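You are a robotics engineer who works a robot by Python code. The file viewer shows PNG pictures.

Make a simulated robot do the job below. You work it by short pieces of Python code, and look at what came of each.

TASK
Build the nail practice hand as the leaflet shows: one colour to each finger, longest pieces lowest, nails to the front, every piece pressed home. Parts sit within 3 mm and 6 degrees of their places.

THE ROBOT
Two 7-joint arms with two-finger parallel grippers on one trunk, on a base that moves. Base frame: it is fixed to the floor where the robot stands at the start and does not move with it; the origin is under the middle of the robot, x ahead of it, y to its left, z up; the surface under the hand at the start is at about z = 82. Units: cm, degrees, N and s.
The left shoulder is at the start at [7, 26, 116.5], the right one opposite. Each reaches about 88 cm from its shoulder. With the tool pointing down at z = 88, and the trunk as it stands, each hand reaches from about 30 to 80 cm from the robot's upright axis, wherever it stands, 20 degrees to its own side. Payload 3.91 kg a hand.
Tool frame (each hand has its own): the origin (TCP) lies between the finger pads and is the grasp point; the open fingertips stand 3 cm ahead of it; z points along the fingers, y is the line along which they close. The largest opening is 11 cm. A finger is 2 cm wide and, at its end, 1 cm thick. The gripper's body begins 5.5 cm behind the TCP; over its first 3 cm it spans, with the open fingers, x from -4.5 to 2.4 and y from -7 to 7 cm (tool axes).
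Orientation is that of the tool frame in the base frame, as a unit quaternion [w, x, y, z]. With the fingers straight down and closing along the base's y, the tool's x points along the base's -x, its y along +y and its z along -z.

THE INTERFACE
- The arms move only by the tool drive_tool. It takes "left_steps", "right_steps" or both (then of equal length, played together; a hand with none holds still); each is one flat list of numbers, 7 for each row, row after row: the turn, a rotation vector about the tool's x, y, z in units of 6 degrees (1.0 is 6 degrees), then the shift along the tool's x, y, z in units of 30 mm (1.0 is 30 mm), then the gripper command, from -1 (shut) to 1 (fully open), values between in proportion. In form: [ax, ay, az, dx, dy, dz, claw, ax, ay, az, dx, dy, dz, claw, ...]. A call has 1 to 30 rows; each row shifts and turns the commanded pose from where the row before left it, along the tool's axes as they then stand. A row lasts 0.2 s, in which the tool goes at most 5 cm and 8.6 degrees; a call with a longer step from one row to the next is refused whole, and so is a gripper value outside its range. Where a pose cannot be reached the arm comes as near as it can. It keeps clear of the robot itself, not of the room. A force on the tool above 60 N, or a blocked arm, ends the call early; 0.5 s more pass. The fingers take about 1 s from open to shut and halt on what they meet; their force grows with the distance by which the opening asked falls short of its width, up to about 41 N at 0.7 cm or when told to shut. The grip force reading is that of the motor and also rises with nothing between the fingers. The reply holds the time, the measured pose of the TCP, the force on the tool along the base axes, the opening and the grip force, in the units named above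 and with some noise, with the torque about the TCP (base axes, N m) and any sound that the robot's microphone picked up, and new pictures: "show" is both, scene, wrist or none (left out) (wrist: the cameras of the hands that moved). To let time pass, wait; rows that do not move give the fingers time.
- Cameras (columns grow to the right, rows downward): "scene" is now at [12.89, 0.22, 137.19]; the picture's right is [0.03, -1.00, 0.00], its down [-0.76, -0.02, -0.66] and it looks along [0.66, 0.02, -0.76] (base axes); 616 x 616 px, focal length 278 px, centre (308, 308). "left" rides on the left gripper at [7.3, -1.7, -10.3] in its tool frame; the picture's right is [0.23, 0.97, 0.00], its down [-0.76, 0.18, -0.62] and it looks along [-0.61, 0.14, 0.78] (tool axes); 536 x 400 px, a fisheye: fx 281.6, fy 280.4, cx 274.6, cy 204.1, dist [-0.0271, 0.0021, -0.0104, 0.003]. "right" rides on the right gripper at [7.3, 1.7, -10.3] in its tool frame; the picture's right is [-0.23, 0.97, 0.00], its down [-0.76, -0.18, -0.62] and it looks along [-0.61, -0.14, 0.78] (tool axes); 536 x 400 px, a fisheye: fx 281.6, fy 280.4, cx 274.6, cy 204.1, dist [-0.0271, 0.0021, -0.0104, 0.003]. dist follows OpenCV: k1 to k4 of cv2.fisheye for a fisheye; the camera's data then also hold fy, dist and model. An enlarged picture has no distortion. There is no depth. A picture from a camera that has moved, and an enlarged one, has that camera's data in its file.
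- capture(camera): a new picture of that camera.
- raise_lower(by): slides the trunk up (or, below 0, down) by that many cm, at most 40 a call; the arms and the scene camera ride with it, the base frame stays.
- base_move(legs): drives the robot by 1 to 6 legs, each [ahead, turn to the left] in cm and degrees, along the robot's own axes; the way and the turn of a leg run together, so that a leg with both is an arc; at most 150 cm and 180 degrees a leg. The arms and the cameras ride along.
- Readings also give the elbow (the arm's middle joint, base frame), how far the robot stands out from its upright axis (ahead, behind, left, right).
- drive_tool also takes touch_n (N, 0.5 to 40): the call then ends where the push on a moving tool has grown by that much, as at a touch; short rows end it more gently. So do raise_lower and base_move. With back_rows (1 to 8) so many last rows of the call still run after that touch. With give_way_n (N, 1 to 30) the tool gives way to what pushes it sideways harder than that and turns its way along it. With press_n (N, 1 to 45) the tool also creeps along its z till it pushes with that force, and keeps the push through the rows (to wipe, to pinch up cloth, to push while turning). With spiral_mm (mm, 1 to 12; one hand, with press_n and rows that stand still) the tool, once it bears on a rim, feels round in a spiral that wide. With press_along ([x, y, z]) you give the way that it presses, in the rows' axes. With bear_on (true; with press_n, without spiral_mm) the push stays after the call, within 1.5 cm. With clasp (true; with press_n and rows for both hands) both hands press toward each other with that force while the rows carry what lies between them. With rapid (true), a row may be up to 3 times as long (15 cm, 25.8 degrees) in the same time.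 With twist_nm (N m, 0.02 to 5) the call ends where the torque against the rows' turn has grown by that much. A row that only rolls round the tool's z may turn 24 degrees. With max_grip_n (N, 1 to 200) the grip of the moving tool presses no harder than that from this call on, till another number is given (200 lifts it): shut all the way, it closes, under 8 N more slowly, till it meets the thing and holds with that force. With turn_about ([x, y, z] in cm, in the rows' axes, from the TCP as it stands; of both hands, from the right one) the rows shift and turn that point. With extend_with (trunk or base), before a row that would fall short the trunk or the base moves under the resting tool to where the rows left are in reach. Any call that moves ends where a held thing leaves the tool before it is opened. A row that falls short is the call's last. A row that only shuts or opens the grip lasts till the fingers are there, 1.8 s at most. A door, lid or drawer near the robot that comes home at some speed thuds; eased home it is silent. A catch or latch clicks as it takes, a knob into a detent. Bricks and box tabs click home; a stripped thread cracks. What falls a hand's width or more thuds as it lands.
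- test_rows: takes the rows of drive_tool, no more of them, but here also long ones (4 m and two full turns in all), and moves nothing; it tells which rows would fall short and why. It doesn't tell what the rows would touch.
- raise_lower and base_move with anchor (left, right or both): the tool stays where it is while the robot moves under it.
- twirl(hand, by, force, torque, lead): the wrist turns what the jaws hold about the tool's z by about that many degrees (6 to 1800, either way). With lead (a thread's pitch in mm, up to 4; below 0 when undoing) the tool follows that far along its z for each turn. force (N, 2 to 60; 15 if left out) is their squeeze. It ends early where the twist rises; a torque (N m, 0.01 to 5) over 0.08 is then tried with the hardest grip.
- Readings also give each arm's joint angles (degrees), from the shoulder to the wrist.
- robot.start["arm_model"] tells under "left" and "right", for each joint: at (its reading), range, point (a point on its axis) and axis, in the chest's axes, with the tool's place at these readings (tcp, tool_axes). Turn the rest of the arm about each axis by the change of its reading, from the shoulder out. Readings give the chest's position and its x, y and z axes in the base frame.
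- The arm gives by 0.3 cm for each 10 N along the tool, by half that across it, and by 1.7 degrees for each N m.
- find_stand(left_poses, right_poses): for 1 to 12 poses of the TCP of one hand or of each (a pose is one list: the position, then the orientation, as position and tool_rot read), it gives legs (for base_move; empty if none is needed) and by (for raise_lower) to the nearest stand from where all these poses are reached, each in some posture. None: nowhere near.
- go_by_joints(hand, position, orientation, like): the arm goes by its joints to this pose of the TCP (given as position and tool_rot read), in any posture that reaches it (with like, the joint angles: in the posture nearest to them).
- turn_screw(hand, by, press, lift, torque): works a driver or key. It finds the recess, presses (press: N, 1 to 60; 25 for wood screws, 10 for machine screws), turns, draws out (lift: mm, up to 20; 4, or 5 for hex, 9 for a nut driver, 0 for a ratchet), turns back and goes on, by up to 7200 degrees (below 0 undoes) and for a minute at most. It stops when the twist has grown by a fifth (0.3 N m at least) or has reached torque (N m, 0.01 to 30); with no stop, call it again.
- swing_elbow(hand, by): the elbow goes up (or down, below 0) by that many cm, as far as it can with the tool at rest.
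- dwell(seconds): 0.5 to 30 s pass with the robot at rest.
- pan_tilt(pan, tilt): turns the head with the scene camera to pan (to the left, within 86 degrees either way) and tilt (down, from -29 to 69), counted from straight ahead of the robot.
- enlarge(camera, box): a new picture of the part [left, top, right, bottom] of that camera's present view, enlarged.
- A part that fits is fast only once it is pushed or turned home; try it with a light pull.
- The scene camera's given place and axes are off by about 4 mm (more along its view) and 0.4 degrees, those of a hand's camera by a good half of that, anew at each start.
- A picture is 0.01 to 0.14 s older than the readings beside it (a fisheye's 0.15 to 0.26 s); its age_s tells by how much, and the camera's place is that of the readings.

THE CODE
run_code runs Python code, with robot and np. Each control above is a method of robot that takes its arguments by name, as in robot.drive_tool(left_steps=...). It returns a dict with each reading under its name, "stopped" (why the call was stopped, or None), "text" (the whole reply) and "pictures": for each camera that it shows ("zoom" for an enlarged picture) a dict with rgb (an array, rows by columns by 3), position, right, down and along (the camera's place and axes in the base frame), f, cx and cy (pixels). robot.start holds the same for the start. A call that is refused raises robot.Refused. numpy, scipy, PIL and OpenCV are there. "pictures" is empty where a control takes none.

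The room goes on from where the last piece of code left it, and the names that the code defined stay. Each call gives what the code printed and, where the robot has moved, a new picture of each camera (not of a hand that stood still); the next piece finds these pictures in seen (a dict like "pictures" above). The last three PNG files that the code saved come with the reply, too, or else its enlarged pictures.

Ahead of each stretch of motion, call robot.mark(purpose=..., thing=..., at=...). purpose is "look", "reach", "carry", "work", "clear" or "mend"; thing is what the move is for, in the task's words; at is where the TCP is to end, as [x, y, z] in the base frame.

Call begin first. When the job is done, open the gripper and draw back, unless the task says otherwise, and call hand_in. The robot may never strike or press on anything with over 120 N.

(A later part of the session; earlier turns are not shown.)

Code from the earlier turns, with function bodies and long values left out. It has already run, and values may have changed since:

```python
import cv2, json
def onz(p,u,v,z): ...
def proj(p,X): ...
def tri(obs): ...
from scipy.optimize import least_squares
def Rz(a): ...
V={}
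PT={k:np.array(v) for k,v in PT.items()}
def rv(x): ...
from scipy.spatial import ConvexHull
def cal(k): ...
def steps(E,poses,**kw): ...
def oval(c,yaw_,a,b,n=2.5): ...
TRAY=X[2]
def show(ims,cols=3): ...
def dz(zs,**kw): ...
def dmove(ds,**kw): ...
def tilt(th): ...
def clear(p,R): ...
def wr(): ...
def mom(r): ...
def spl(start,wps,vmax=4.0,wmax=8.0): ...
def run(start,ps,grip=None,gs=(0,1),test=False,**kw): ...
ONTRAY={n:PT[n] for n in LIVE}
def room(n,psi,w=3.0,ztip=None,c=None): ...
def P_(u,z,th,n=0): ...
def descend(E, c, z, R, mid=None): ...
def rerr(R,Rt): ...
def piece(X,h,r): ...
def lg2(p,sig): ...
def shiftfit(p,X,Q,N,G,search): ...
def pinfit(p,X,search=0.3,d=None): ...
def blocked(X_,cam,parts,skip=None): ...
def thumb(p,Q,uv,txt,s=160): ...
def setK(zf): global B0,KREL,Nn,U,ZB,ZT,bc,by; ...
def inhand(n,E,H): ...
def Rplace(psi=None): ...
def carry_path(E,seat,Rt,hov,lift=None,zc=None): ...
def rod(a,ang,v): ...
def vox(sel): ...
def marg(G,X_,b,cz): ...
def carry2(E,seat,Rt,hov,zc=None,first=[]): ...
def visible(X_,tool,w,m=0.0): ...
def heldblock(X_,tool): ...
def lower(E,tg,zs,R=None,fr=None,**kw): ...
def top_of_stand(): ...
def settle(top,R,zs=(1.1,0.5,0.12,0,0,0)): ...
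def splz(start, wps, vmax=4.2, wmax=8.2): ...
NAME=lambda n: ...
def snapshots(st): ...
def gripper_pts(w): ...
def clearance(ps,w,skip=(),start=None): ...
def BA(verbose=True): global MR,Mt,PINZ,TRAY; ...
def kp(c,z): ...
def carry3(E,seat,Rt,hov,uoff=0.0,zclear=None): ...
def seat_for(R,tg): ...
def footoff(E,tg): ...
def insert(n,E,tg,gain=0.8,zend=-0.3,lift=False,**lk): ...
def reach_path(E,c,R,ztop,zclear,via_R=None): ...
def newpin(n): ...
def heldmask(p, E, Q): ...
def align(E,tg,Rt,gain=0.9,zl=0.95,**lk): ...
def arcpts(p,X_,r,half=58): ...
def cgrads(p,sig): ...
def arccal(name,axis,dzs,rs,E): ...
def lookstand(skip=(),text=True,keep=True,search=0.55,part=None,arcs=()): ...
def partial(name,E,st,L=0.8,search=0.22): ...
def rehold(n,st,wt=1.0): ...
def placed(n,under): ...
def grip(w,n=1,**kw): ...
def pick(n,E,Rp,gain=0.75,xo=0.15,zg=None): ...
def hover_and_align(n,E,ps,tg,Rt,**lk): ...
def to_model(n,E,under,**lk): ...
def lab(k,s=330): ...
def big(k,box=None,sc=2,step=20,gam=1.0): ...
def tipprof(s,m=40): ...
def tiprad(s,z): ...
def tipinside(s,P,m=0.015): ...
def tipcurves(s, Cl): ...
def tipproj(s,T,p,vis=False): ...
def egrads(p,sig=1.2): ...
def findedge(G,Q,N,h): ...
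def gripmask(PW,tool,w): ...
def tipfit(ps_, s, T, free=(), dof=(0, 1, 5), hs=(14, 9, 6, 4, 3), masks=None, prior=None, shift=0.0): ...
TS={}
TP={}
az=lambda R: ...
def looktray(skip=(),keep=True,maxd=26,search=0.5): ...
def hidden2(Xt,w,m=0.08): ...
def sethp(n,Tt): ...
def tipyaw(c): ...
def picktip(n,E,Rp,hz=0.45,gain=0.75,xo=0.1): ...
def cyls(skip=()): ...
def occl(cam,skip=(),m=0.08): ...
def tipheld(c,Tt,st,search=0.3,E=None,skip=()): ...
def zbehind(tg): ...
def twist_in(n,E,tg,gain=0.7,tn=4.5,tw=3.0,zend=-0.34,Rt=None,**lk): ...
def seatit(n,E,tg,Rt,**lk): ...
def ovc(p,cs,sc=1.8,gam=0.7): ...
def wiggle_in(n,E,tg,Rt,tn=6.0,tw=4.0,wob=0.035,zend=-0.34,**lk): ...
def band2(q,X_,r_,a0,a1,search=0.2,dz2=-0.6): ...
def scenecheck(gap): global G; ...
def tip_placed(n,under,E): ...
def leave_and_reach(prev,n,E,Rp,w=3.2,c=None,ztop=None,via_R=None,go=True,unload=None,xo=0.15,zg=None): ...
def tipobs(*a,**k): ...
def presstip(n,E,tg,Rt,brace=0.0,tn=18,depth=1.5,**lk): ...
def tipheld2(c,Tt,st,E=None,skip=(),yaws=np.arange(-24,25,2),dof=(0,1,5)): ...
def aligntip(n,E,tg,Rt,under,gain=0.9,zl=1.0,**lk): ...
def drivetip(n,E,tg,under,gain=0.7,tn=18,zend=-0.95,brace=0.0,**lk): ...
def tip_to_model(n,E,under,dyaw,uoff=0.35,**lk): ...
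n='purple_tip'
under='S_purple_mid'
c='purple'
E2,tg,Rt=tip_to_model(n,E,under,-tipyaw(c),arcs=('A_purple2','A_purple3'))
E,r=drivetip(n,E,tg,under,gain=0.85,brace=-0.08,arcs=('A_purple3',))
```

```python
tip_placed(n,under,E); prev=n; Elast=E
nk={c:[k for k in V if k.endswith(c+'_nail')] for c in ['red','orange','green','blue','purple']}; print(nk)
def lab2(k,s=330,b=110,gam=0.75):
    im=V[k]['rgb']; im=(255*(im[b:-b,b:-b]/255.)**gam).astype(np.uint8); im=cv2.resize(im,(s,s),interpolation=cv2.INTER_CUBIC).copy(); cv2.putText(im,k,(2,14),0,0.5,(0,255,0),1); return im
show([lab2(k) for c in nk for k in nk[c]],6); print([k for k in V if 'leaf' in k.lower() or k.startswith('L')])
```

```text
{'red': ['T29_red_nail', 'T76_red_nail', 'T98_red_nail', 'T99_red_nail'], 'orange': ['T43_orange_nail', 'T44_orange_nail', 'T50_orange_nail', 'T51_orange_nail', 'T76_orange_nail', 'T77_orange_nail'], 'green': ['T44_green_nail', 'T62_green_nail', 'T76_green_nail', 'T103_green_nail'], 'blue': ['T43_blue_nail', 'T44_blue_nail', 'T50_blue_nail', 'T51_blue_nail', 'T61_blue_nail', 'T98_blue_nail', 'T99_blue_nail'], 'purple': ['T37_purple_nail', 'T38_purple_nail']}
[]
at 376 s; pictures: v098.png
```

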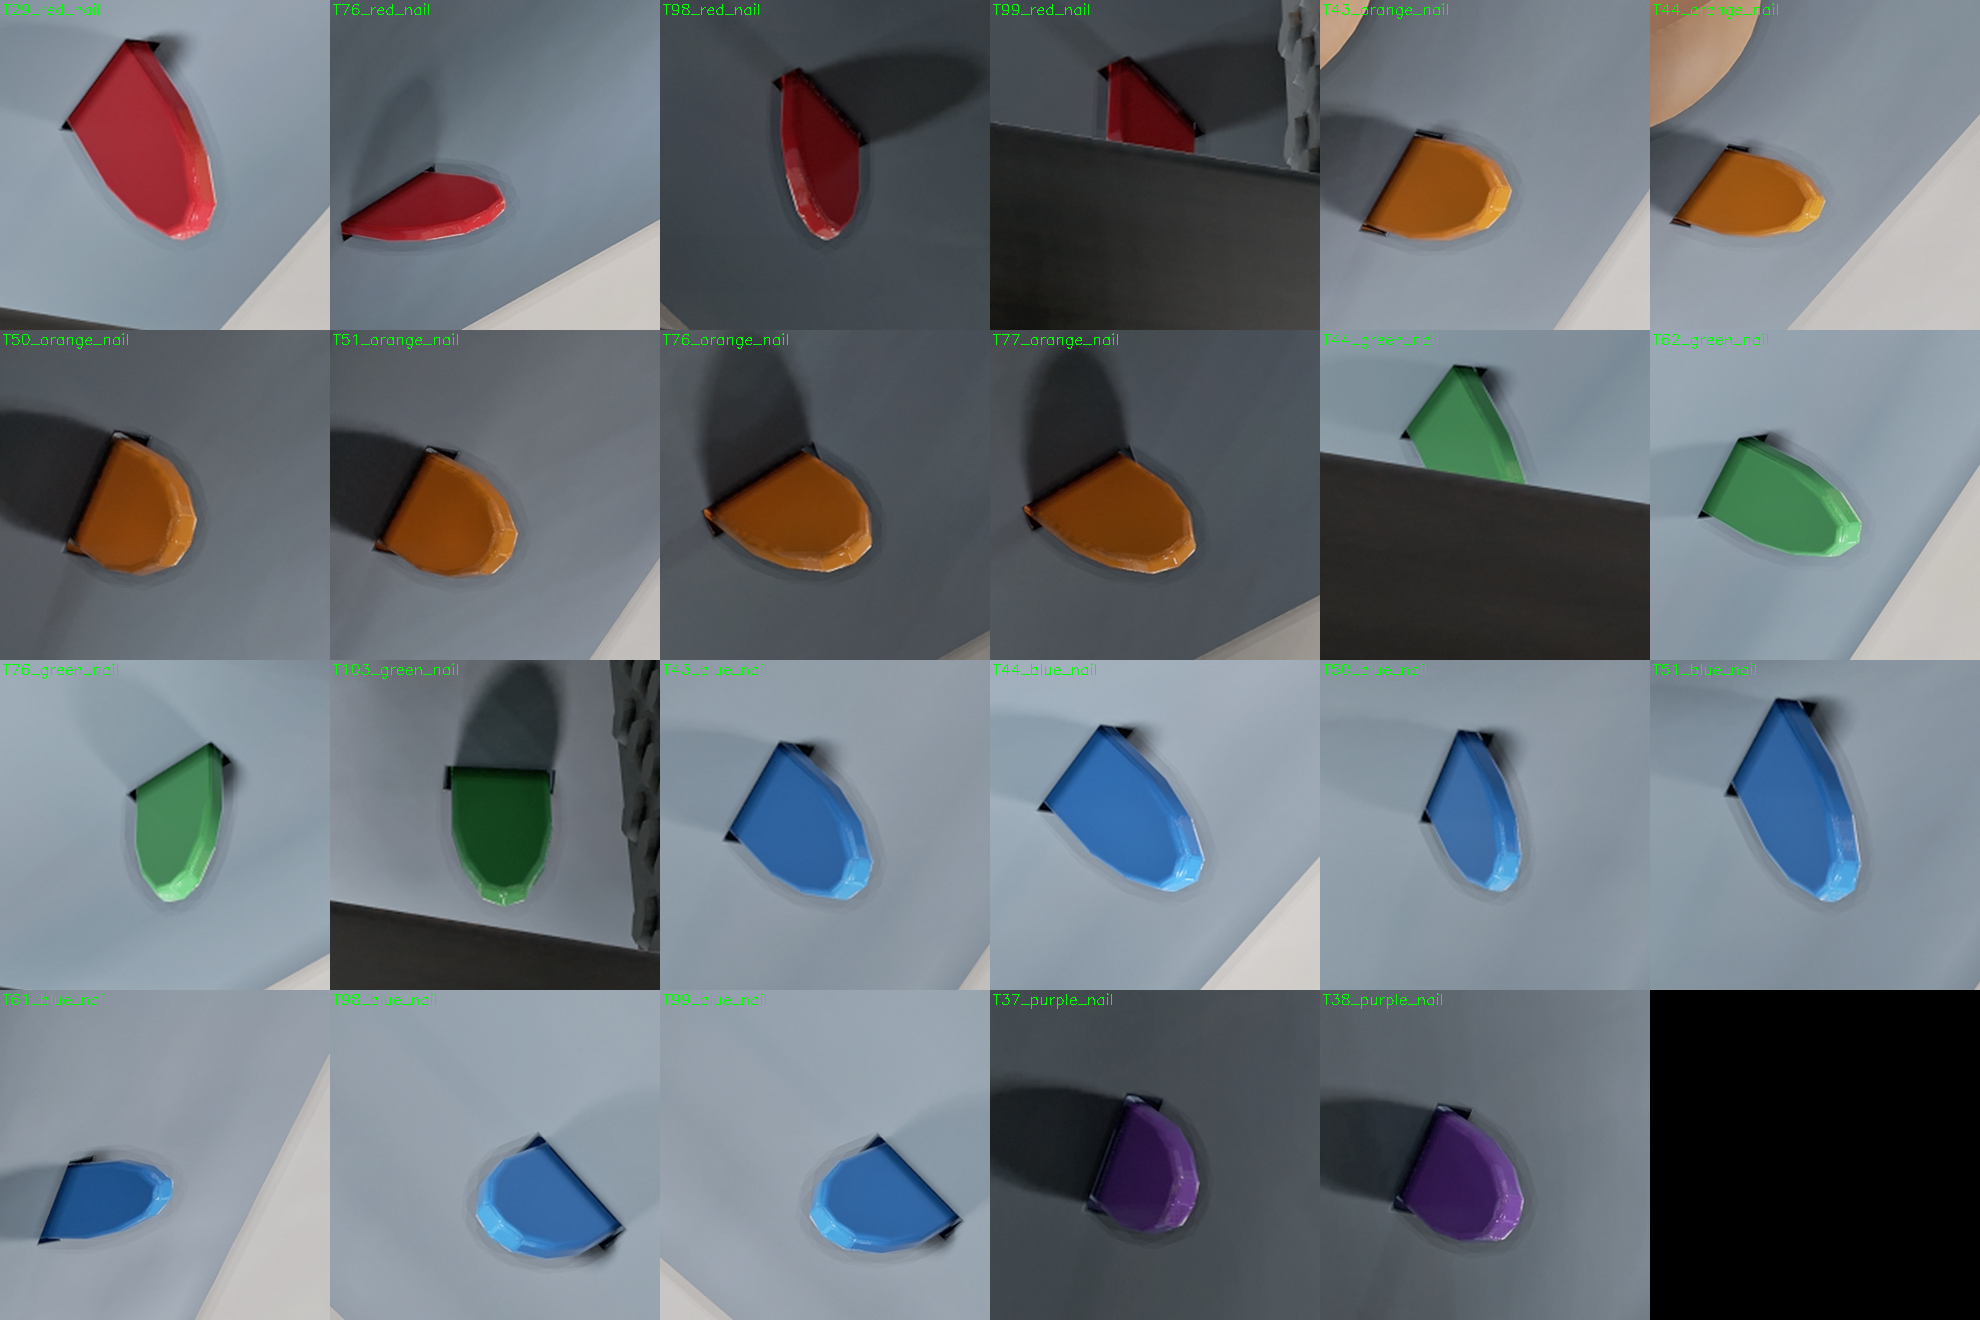

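```python
show([big(k,b,3,10,0.75) for k,b in [('T29_red_nail',[150,130,370,360]),('T44_blue_nail',[130,150,350,380]),('T99_blue_nail',[220,220,440,450]),('T103_green_nail',[170,180,390,410]),('T98_red_nail',[170,150,390,380]),('T51_blue_nail',[150,130,370,360])]],3)
```

```text
at 376 s; pictures: v099.png
```

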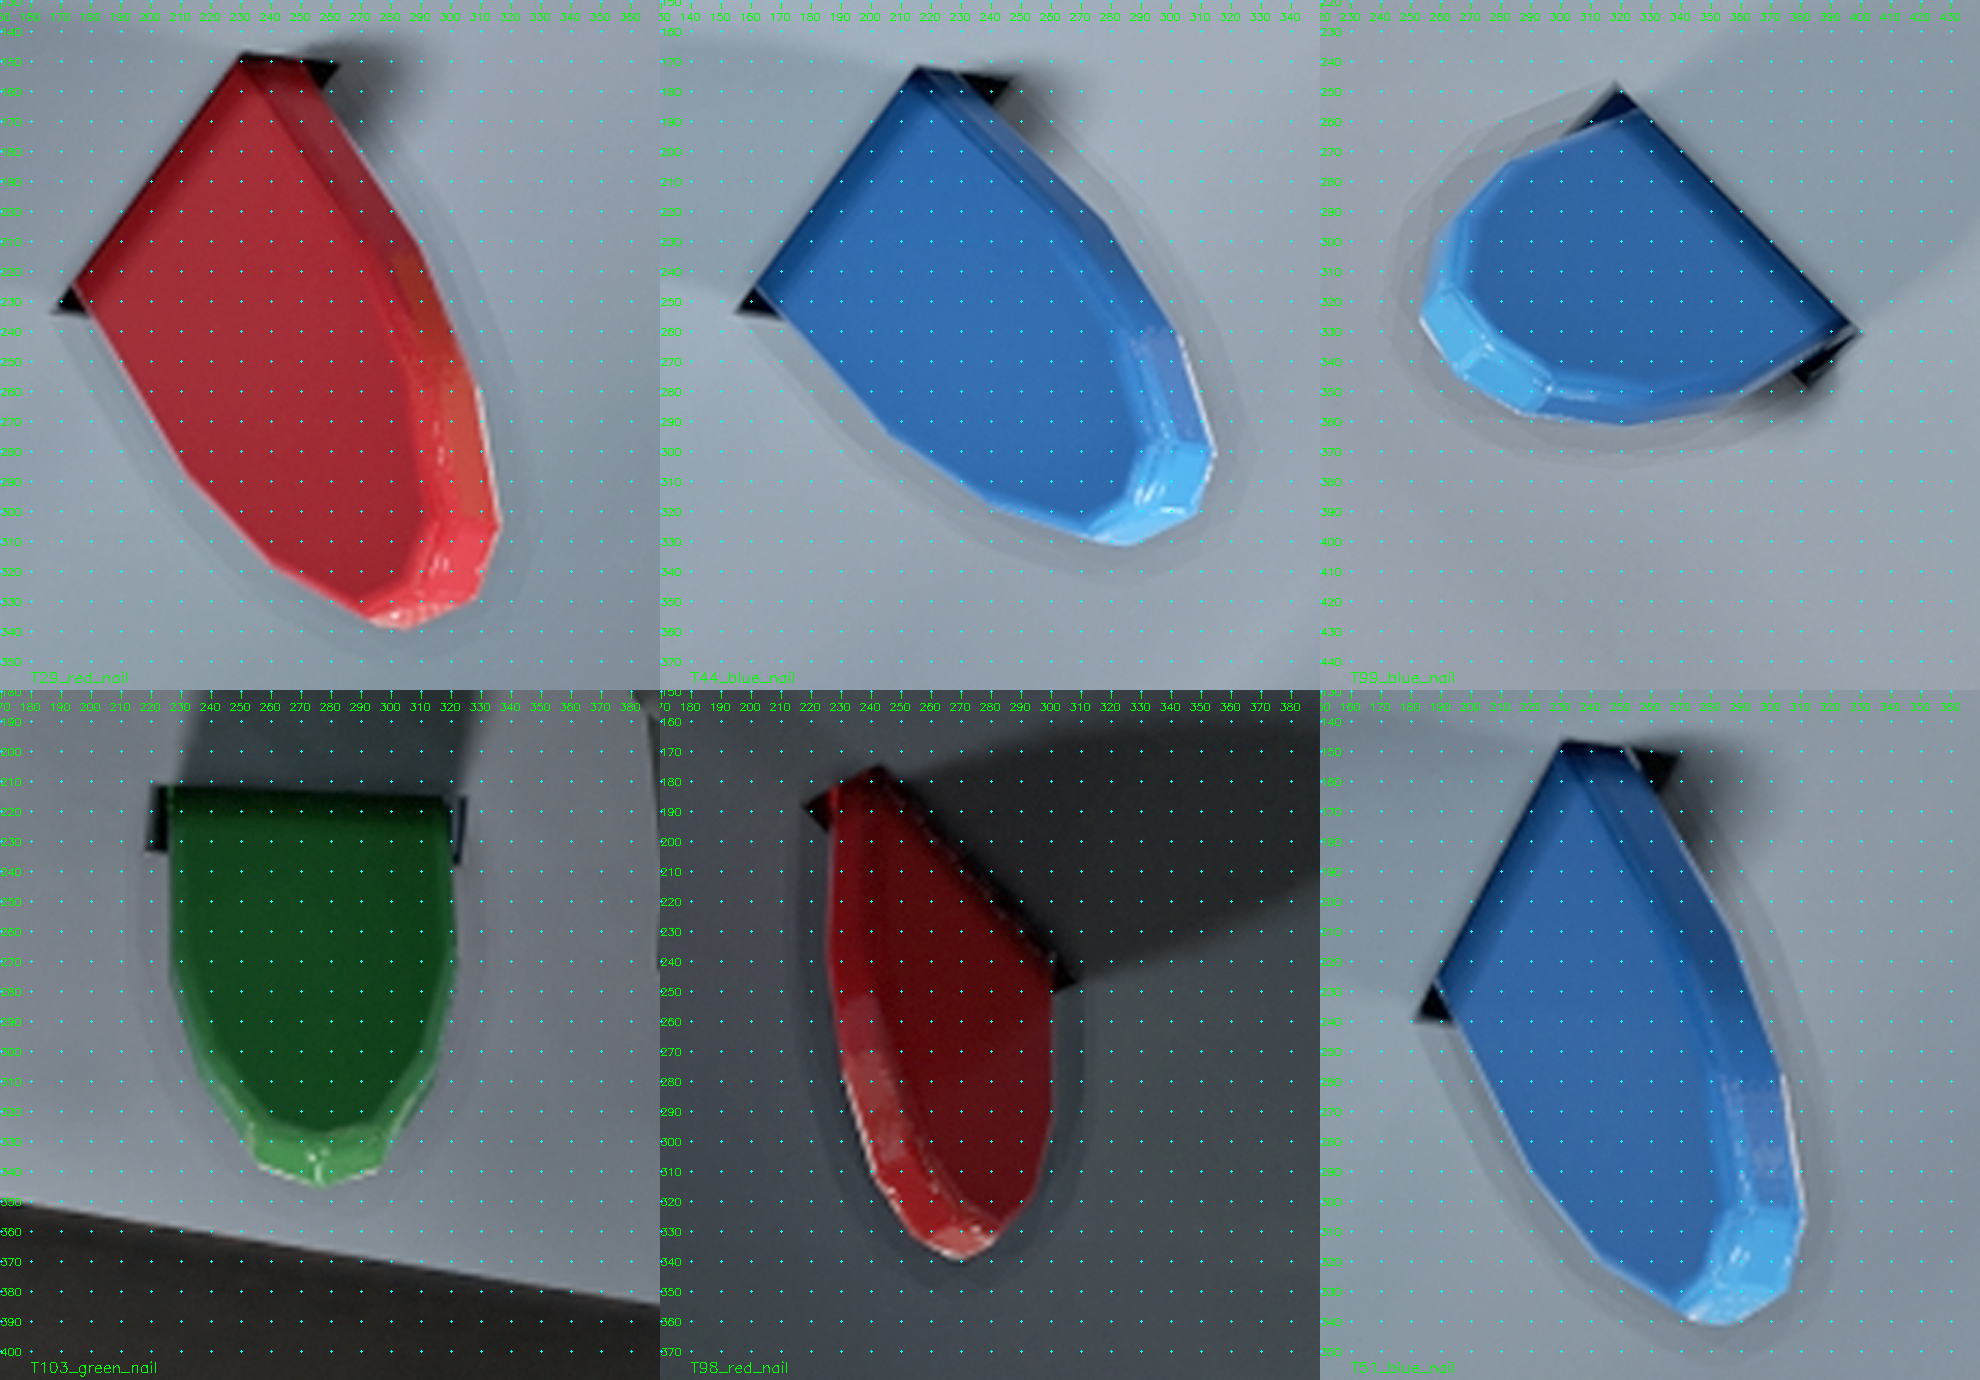

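```python
def nailverts(s):
    w=s['w']; zb=-s.get('zb',0.6); cb=s.get('cb',0.0)
    half=[(w-cb,zb),(w,zb+s.get('hb',0.0)+1e-3),(w,0.0),(w,s['z1']),(s['w2'],s['z2']),(s['w3'],s['z3'])]; O=np.array(half+[(0,s['H'])]+[(-a,b) for a,b in half[::-1]])
    e=np.roll(O,-1,0)-O; e/=np.linalg.norm(e,axis=1)[:,None]; nn=np.c_[e[:,1],-e[:,0]]; m=nn+np.roll(nn,1,0); m/=(1+(nn*np.roll(nn,1,0)).sum(1))[:,None]; I=O-m*s['c']; t=s['t']/2
    return np.vstack([np.c_[np.full(len(O),x),P] for x,P in((t,I),(t-s['c'],O),(s['c']-t,O),(-t,I))])
def hullsamp(Vx,p,T,step=5.0):
    uv=proj(p,Vx@T[1].T+T[0]); h=ConvexHull(uv).vertices; I=[];J=[];F=[];N=[]
    for i,j in zip(h,np.roll(h,-1)):
        d=uv[j]-uv[i]; L=np.linalg.norm(d)
        if L<4: continue
        k=max(int(L/step),1); f=(np.arange(k)+.5)/k; I+=[i]*k; J+=[j]*k; F+=list(f); N+=[[d[1]/L,-d[0]/L]]*k
    return np.array(I),np.array(J),np.array(F)[:,None],np.array(N)
def cgr(p,sig=1.2):
    im=np.log(p['rgb'].astype(np.float32)+8); ch=np.stack([im.mean(2)*0.25,(im[...,0]-im[...,2])*0.7,(im[...,0]-im[...,1])*0.7],2)
    ch=cv2.GaussianBlur(ch,(0,0),sig); return cv2.Sobel(ch,cv2.CV_32F,1,0,ksize=1)*sig,cv2.Sobel(ch,cv2.CV_32F,0,1,ksize=1)*sig
def nailfit(ps_,s,T,free=(),dof=(0,1,3,4,5),hs=(14,9,6,4,3),masks=None,prior=None,shift=0.0,zmin=0.06,sp=0.1):
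    Gs=[cgr(p) for p in ps_]; s0=dict(s); T0=T; nd=len(dof); nf=len(free); x=np.zeros(nd+nf+(2*len(ps_) if shift else 0))
    def un(x):
        d=np.zeros(6); d[list(dof)]=x[:nd]; s_=dict(s0)
        for k,v in zip(free,x[nd:]): s_[k]=s0[k]+v
        return s_,(T0[0]+T0[1]@d[:3],T0[1]@rv(d[3:])),(x[nd+nf:].reshape(-1,2) if shift else np.zeros((len(ps_),2)))
    ppc=[p['f']/np.linalg.norm(T[0]-p['position']) for p in ps_]
    def pts(Vx,T,I,J,F): return (Vx[I]*(1-F)+Vx[J]*F)@T[1].T+T[0]
    for h in hs:
        s,T,sh=un(x); D=[]; Vx=nailverts(s)
        for i,(p,G) in enumerate(zip(ps_,Gs)):
            I,J,F,N=hullsamp(Vx,p,T,ppc[i]*0.05); PW=pts(Vx,T,I,J,F); Q=proj(p,PW)-0.5; M=(Vx[I]*(1-F)+Vx[J]*F)[:,2]>zmin
            if masks and masks[i]: M&=masks[i](PW)
            Ed,w=findedge(G,Q+sh[i]*ppc[i],N,max(h*ppc[i]/110,2.0)); D.append((I,J,F,N,Ed,w*M))
        def f(x):
            s,T,sh=un(x); Vx=nailverts(s); o=[]
            for i,(p,(I,J,F,N,Ed,w)) in enumerate(zip(ps_,D)):
                e=((proj(p,pts(Vx,T,I,J,F))-0.5+sh[i]*ppc[i]-Ed)*N).sum(1)/ppc[i]/0.008; o.append(w*e/(1+(e/(h/3))**2)**0.35)
            return np.r_[np.concatenate(o),x[nd:nd+nf]/sp,x[nd+nf:]/(shift or 1)*2,x[:nd]/(np.array(prior) if prior is not None else 100)]
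        x=least_squares(f,x,x_scale=np.r_[[0.01 if k<3 else 0.5 for k in dof],[0.01]*(len(x)-nd)],max_nfev=12).x
    s,T,sh=un(x); ims=[]; es=[]; Vx=nailverts(s)
    for i,(p,(I,J,F,N,Ed,w)) in enumerate(zip(ps_,D)):
        Q=proj(p,pts(Vx,T,I,J,F))-0.5+sh[i]*ppc[i]; e=((Q-Ed)*N).sum(1)/ppc[i]; es.append(round(float(np.median(abs(e[w>0.3]))),4) if (w>0.3).any() else None); im=(255*(p['rgb']/255.)**0.75).astype(np.uint8)
        for q,w_ in zip(Q,w):
            if w_>0: cv2.circle(im,tuple(np.round(q*16).astype(int).tolist()),18,(255,255,0) if w_>0.3 else (255,0,255),-1,cv2.LINE_AA,4)
        ims.append(im)
    return s,T,ims,es,sh
# start values from the slot corners and the point of the blue nail
p=cal('T44_blue_nail'); A,B,Cc=[onz(p,u+.5,v+.5,TRAY) for u,v in((215.5,171.5),(155,254),(247,175.5))]; print(A,B,Cc,np.linalg.norm(A-B),np.linalg.norm(A-Cc),np.degrees(np.arctan2(*(A-B)[1::-1])))
ap=tri([(cal('T44_blue_nail'),302,321),(cal('T99_blue_nail'),271,343),(cal('T51_blue_nail'),296,328)]); print(ap,ap[0][2]-TRAY)
s0=dict(w=0.5,t=0.24,c=0.04,H=ap[0][2]-TRAY,z1=0.85,z2=1.4,z3=1.8,w2=0.4,w3=0.22); T=((B+Cc)/2,Rz(7.6))
s,T,ims,es,sh=nailfit([cal(k) for k in nk['blue']],s0,T,free=['w','t','c','H','z1','z2','z3','w2','w3'],hs=(20,14,9,6,4,3,3),shift=0.02)
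print({k:round(float(v),3) for k,v in s.items()},T[0],az(T[1]),np.degrees(Rz(-az(T[1]))@T[1][:,2]),es,abs(sh).max()); show([i[110:-110,110:-110] for i in ims],6)
NSH={'blue':s}; NP={'blue':T}
```

```text
[ 74.86 -12.79  83.34] [ 75.01 -13.89  83.34] [ 75.21 -12.74  83.34] 1.1085718989768751 0.36041312544489257 97.98884746210089
(array([ 75.09, -13.28,  85.18]), [array([ 1.2, -0.1]), array([ 0.8, -1.6]), array([1.3, 0.5])]) 1.8333951132052846
{'w': 0.48, 't': 0.194, 'c': 0.031, 'H': 1.876, 'z1': 0.824, 'z2': 1.341, 'z3': 1.74, 'w2': 0.388, 'w3': 0.207} [ 75.1  -13.31  83.34] 5.304433082954463 [-0.69  0.39 57.29] [0.0023, 0.0021, 0.0034, 0.0031, 0.0044, 0.0068, 0.0055] 0.023800258567736775
at 376 s; pictures: v100.png
```

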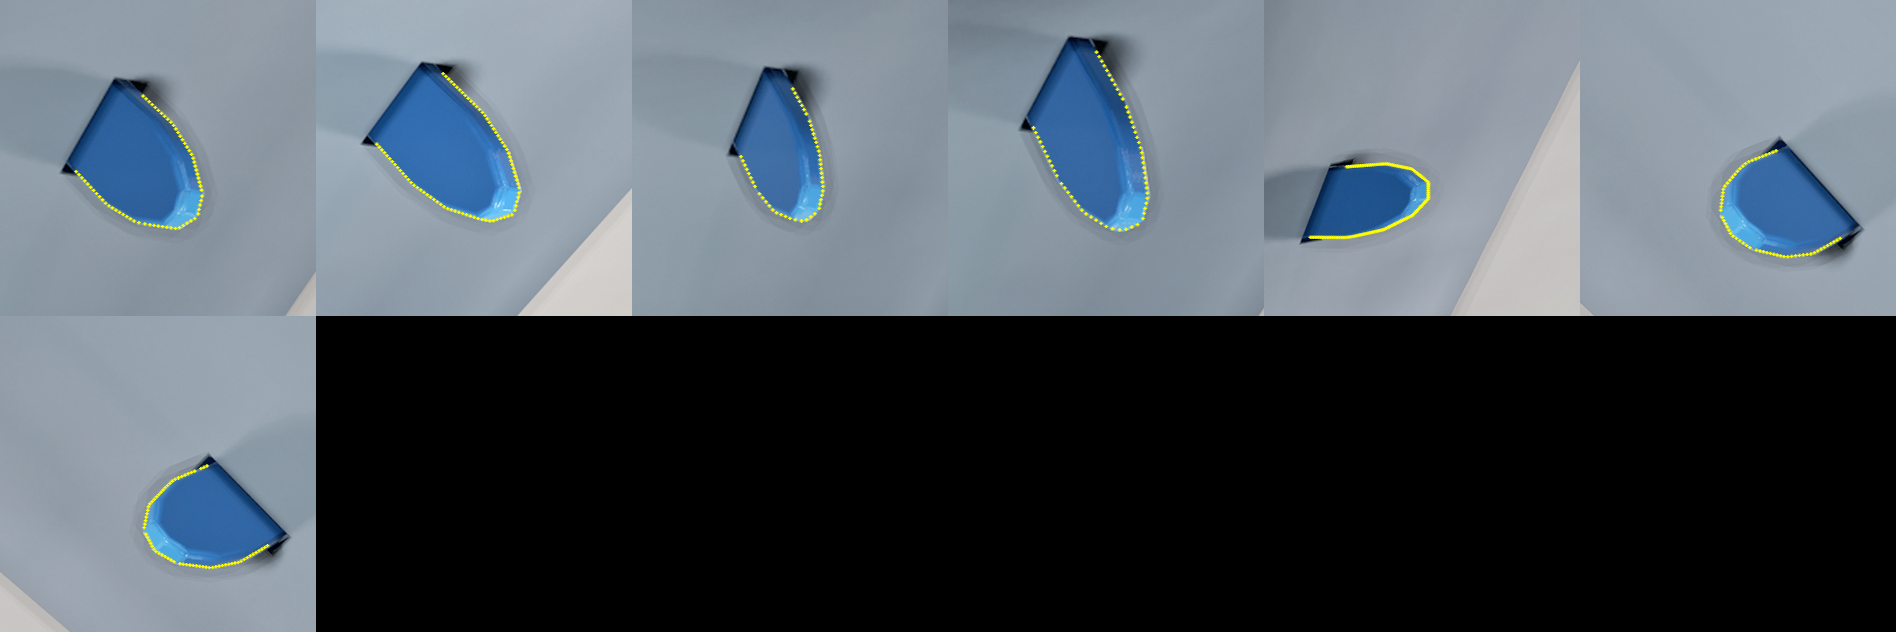

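```python
usen={'red':nk['red'][:3],'orange':nk['orange'],'green':nk['green'][1:],'purple':nk['purple']}; allim=[]
for c,ks in usen.items():
    s0=dict(NSH['blue']); s0.update(t=0.2,c=0.033); f=(TS[c]['sw']-0.056)/0.48; g={'red':1.18,'orange':1.03,'green':1.08,'purple':0.95}[c]
    for k in('w','w2','w3'): s0[k]*=f
    for k in('H','z1','z2','z3'): s0[k]*=g
    o=np.r_[ONTRAY[c+'_nail'][:2]+[0.06,0.07],TRAY]; T=(o,Rz(7.6))
    s,T,_,_,_=nailfit([cal(k) for k in ks],s0,T,dof=(0,1),hs=(30,24,16),shift=0.01)
    s,T,ims,es,sh=nailfit([cal(k) for k in ks],s0,T,free=['w','H','z1','z2','z3','w2','w3'],hs=(14,9,6,4,3,3),shift=0.02,prior=(1,1,1,1,3))
    print(c,{k:round(float(v),3) for k,v in s.items()},T[0],round(az(T[1]),1),np.degrees(Rz(-az(T[1]))@T[1][:,2])[:2],es,abs(sh).max()); allim+=[i[110:-110,110:-110] for i in ims]; NSH[c]=s; NP[c]=T
show(allim,6)
for c in NSH: print(c,'nail H',round(NSH[c]['H'],2),'above dome if same depth',round(NSH[c]['H']+1.615-TS[c]['H'],2),'side play',round(TS[c]['sw']-NSH[c]['w'],3))
```

```text
red {'w': 0.556, 't': 0.2, 'c': 0.033, 'H': 2.217, 'z1': 0.85, 'z2': 1.327, 'z3': 2.004, 'w2': 0.452, 'w3': 0.104} [73.19  0.52 83.34] 11.9 [1.06 1.48] [0.0037, 0.0045, 0.0047] 0.02921797552569903
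orange {'w': 0.506, 't': 0.2, 'c': 0.033, 'H': 1.832, 'z1': 0.783, 'z2': 1.304, 'z3': 1.689, 'w2': 0.406, 'w3': 0.222} [74.19 -6.36 83.34] 8.6 [-0.41  0.08] [0.004, 0.0119, 0.0052, 0.0037, 0.0046, 0.0028] 0.015084513056535994
green {'w': 0.526, 't': 0.2, 'c': 0.033, 'H': 1.862, 'z1': 0.845, 'z2': 1.336, 'z3': 1.753, 'w2': 0.424, 'w3': 0.216} [ 75.99 -20.24  83.34] 6.7 [ 0.37 -0.19] [0.0027, 0.0032, 0.0035] 0.012987602920801911
purple {'w': 0.463, 't': 0.2, 'c': 0.033, 'H': 1.843, 'z1': 0.784, 'z2': 1.282, 'z3': 1.646, 'w2': 0.373, 'w3': 0.221} [ 76.98 -27.2   83.34] 6.8 [-0.27  0.23] [0.003, 0.0025] 0.0031628093366280747
blue nail H 1.88 above dome if same depth 0.99 side play 0.056
red nail H 2.22 above dome if same depth 0.93 side play 0.079
orange nail H 1.83 above dome if same depth 0.84 side play 0.049
green nail H 1.86 above dome if same depth 0.75 side play 0.057
purple nail H 1.84 above dome if same depth 1.05 side play 0.045
at 376 s; pictures: v101.png
```

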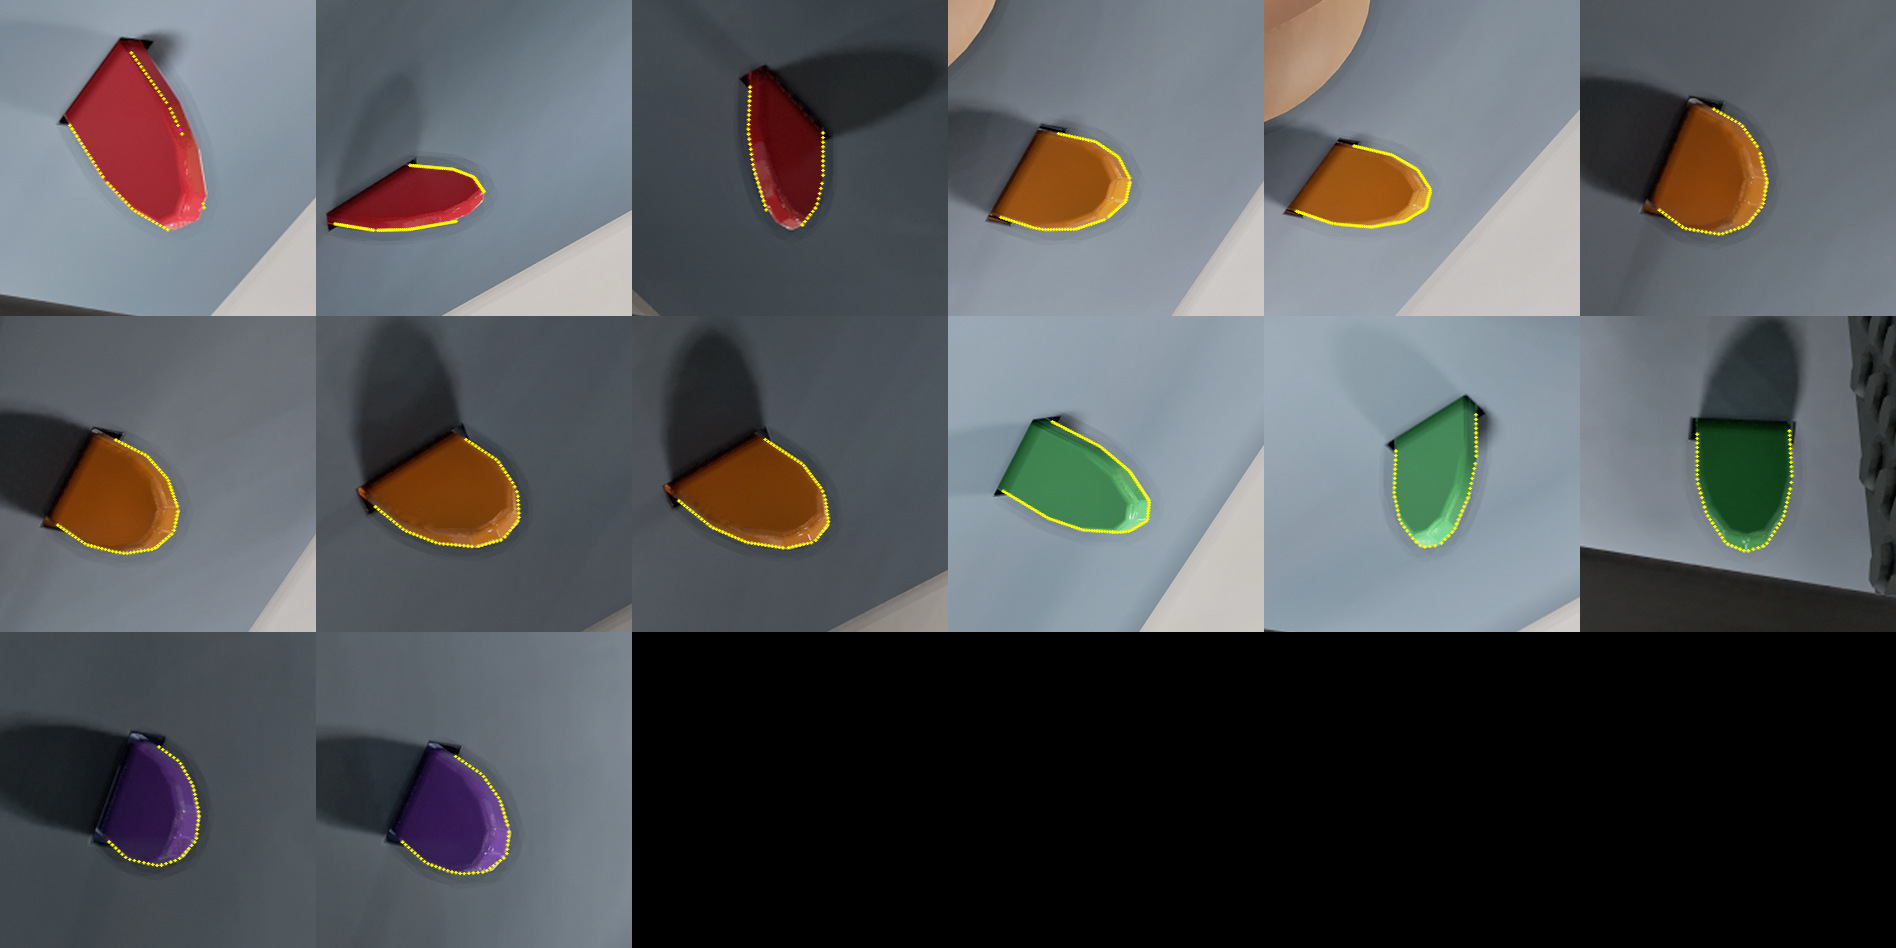

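```python
usen['blue']=nk['blue']; allim=[]
for c,ks in usen.items():
    w_=TS[c]['sw']-0.055; s0=dict(w=w_,t=0.2,c=0.033,H=1.865,z1=0.82,z2=1.335,z3=1.735,w2=0.808*w_,w3=0.43*w_); T=(np.r_[NP[c][0][:2],TRAY],Rz(7.6))
    s,T,ims,es,sh=nailfit([cal(k) for k in ks],s0,T,free=['w'],dof=(0,1,2,3,4,5),hs=(14,9,6,4,3,3),shift=0.02,prior=(1,1,0.05,1,1,3))
    print(c,round(s['w'],3),round(w_,3),T[0],round(az(T[1]),1),np.degrees(Rz(-az(T[1]))@T[1][:,2])[:2],es,round(abs(sh).max(),3)); NSH[c]=s0; NP[c]=T; allim+=[i[110:-110,110:-110] for i in ims][:3 if c=='red' else 0]
    ONTRAY[c+'_nail']=T[0]+[0,0,1.75]; PT['N_'+c]=T[0]+T[1]@[0,0,1.2]
def slotov(k,c,T,depths=(0.5,0.6,0.7,0.8)):
    p=cal(k); s=TS[c]; cs=[]
    for dp,col in zip(depths,[(255,0,0),(0,255,0),(0,200,255),(255,0,255)]):
        t=np.linspace(0,1,7); P=np.vstack([np.c_[s['d']+t*s['st'],0*t+sg*s['sw'],0*t+s['hL']-dp] for sg in(-1,1)]); cs.append((P@T[1].T+T[0],col))
    im=ovc(p,cs,3,0.55); u=(proj(p,T[0]+T[1]@[s['d']+0.15,0,1.4])[0]*3).astype(int); return im[max(u[1]-330,0):u[1]+330,max(u[0]-330,0):u[0]+330]
show([slotov('T44_red_tip','red',TP['red']),slotov('T92_L_blue','blue',TP['blue']),slotov('T76_L_green','green',TP['green'])]+allim,3)
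```

```text
red 0.595 0.58 [73.23  0.56 83.33] 7.6 [0.24 0.01] [0.0027, 0.0076, 0.0037] 0.04
orange 0.506 0.5 [74.19 -6.36 83.31] 8.6 [-0.69  0.11] [0.0053, 0.0102, 0.0046, 0.0045, 0.0042, 0.0031] 0.015
green 0.528 0.527 [ 76.   -20.24  83.33] 6.9 [ 0.4  -0.21] [0.0047, 0.0037, 0.0032] 0.012
purple 0.462 0.453 [ 76.97 -27.19  83.34] 6.4 [-0.32  0.29] [0.0028, 0.0036] 0.003
blue 0.48 0.481 [ 75.1  -13.31  83.35] 5.6 [-0.67  0.36] [0.0025, 0.002, 0.0035, 0.003, 0.0043, 0.0066, 0.0055] 0.024
at 376 s; pictures: v102.png
```

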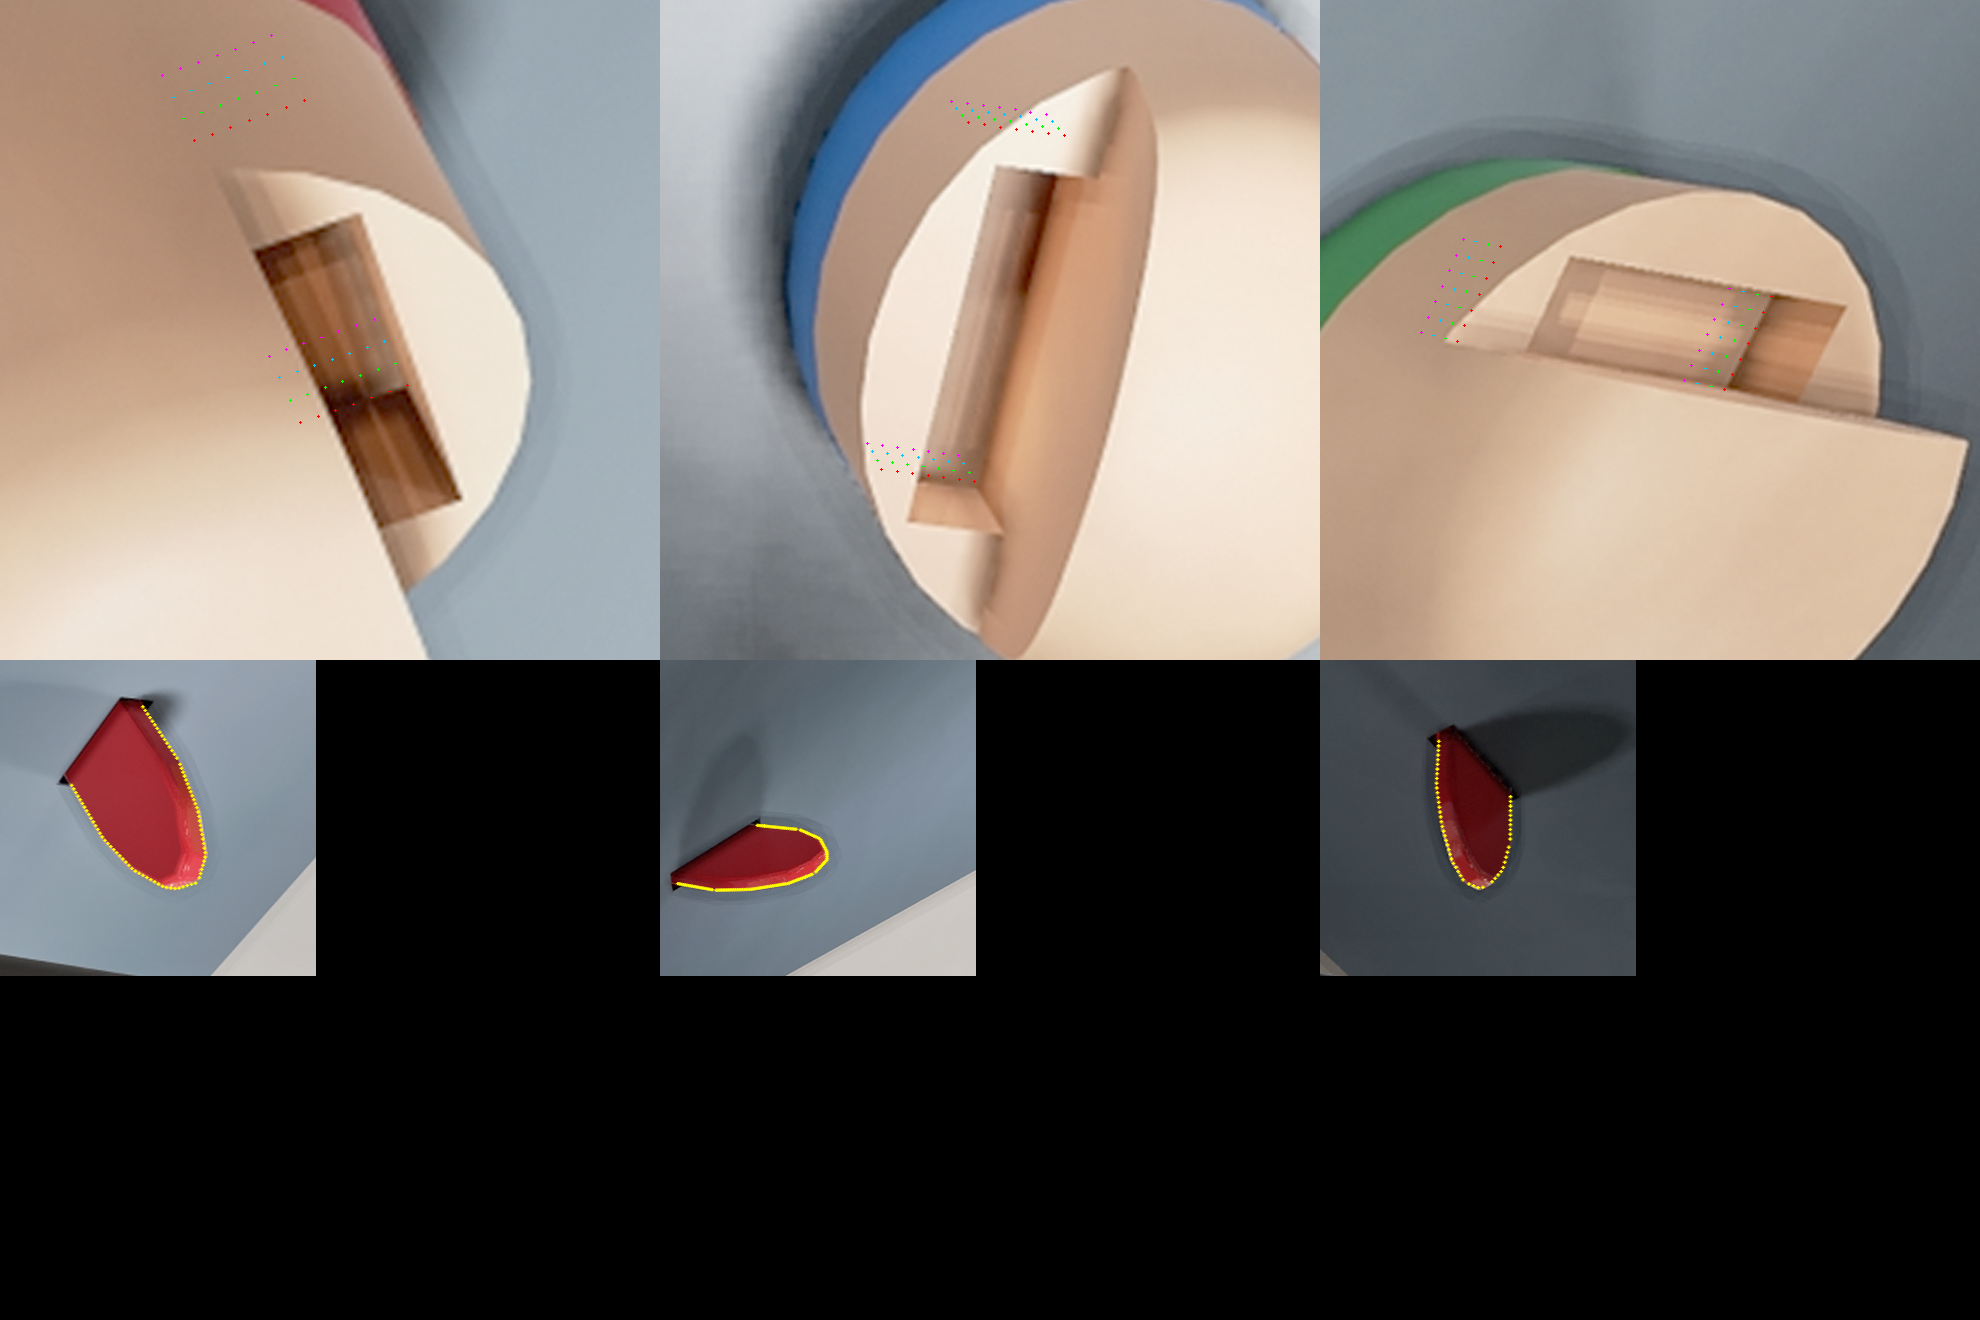

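```python
print([k for k in V if not k.startswith('T')])
import os,glob; print(os.getcwd(), sorted(glob.glob('*.png'))[:200])
```

```text
['s1', 's2', 'l1', 'l2', 'r1', 'l3', 'l4', 'l5', 'm1', 'm2', 'm3', 'm4', 'm5', 'm6', 'f1', 'f2', 's3', 'B_f1', 'B_f2', 'side', 'hp', 'chk', 'hp2', 'g1', 'g2', 'g3']
/workdir/runs/start0 ['a.png', 'b.png', 'c.png', 'd1.png', 'd2.png', 'd3.png', 'marks.png', 'marks_T02.png', 'marks_T08.png', 'marks_T09.png', 'marks_T21.png', 'marks_T22.png', 'marks_T23.png', 'v001.png', 'v002.png', 'v003.png', 'v004.png', 'v005.png', 'v006.png', 'v007.png', 'v008.png', 'v009.png', 'v010.png', 'v011.png', 'v012.png', 'v013.png', 'v014.png', 'v015.png', 'v016.png', 'v017.png', 'v018.png', 'v019.png', 'v020.png', 'v021.png', 'v022.png', 'v023.png', 'v024.png', 'v025.png', 'v026.png', 'v027.png', 'v028.png', 'v029.png', 'v030.png', 'v031.png', 'v032.png', 'v033.png', 'v034.png', 'v035.png', 'v036.png', 'v037.png', 'v038.png', 'v039.png', 'v040.png', 'v041.png', 'v042.png', 'v043.png', 'v044.png', 'v045.png', 'v046.png', 'v047.png', 'v048.png', 'v049.png', 'v050.png', 'v051.png', 'v052.png', 'v053.png', 'v054.png', 'v055.png', 'v056.png', 'v057.png', 'v058.png', 'v059.png', 'v060.png', 'v061.png', 'v062.png', 'v063.png', 'v064.png', 'v065.png', 'v066.png', 'v067.png', 'v068.png', 'v069.png', 'v070.png', 'v071.png', 'v072.png', 'v073.png', 'v074.png', 'v075.png', 'v076.png', 'v077.png', 'v078.png', 'v079.png', 'v080.png', 'v081.png', 'v082.png', 'v083.png', 'v084.png', 'v085.png', 'v086.png', 'v087.png', 'v088.png', 'v089.png', 'v090.png', 'v091.png', 'v092.png', 'v093.png', 'v094.png', 'v095.png', 'v096.png', 'v097.png', 'v098.png', 'v099.png', 'v100.png', 'v101.png', 'v102.png']
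at 376 s; pictures: none, as the robot has not moved
```

```python
from PIL import Image
def th_(im,t,s=320):
    h,w=im.shape[:2]; f=s/max(h,w); im=cv2.resize(im,(int(w*f),int(h*f)),interpolation=cv2.INTER_AREA).copy(); cv2.putText(im,t,(2,14),0,0.5,(0,255,0),1); return im
show([th_(np.array(Image.open(f).convert('RGB')),f) for f in['a.png','b.png','c.png','d1.png','d2.png','d3.png']]+[th_(V[k]['rgb'],k) for k in['r1','l3','l4','f1','f2','s3']],6)
```

```text
at 376 s; pictures: v103.png
```

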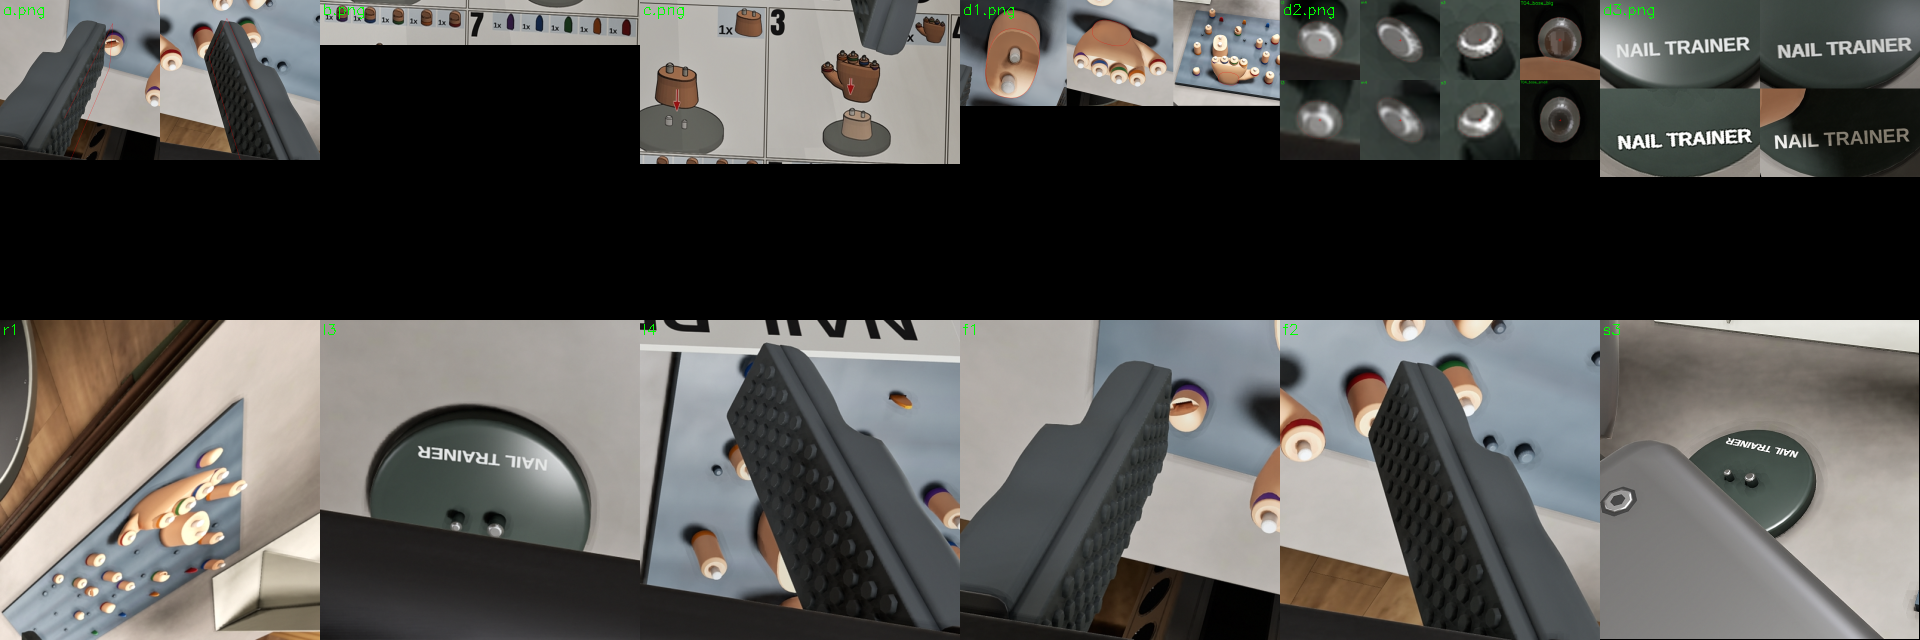

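```python
b=np.array(Image.open('b.png').convert('RGB')); print(b.shape)
c_=[(k,v['rgb'].shape) for k,v in globals().items() if isinstance(v,dict) and 'rgb' in v]; print(c_)
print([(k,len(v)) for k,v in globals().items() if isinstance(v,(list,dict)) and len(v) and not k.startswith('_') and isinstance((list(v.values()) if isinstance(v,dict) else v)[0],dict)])
show([b[:,b.shape[1]//2:]],1)
show([th_(globals()[k]['rgb'],k,250) for k,s_ in c_],8)
```

```text
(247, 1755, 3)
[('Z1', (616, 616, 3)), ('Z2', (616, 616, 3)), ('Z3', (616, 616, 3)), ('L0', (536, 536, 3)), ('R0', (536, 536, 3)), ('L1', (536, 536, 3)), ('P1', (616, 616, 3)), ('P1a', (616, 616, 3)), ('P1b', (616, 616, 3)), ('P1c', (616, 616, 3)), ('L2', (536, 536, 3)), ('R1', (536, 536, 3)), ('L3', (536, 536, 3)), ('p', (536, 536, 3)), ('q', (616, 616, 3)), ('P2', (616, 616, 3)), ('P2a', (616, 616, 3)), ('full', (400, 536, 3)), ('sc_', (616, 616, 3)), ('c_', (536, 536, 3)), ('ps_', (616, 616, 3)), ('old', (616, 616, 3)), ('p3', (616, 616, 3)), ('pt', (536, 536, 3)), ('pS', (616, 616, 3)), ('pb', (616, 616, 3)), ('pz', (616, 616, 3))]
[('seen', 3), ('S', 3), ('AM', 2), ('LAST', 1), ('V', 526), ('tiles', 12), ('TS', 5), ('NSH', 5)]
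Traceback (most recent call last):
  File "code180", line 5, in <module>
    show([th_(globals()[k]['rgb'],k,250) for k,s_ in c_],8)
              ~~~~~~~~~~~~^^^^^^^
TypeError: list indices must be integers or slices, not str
at 376 s; pictures: v104.png
```

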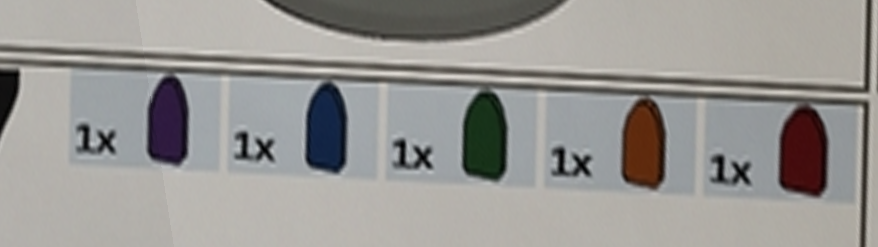

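```python
show([th_(globals()[k]['rgb'],k,480) for k in['P1','P1a','P1b','P1c','P2','P2a','L1','L2']],4)
```

```text
at 376 s; pictures: v105.png
```

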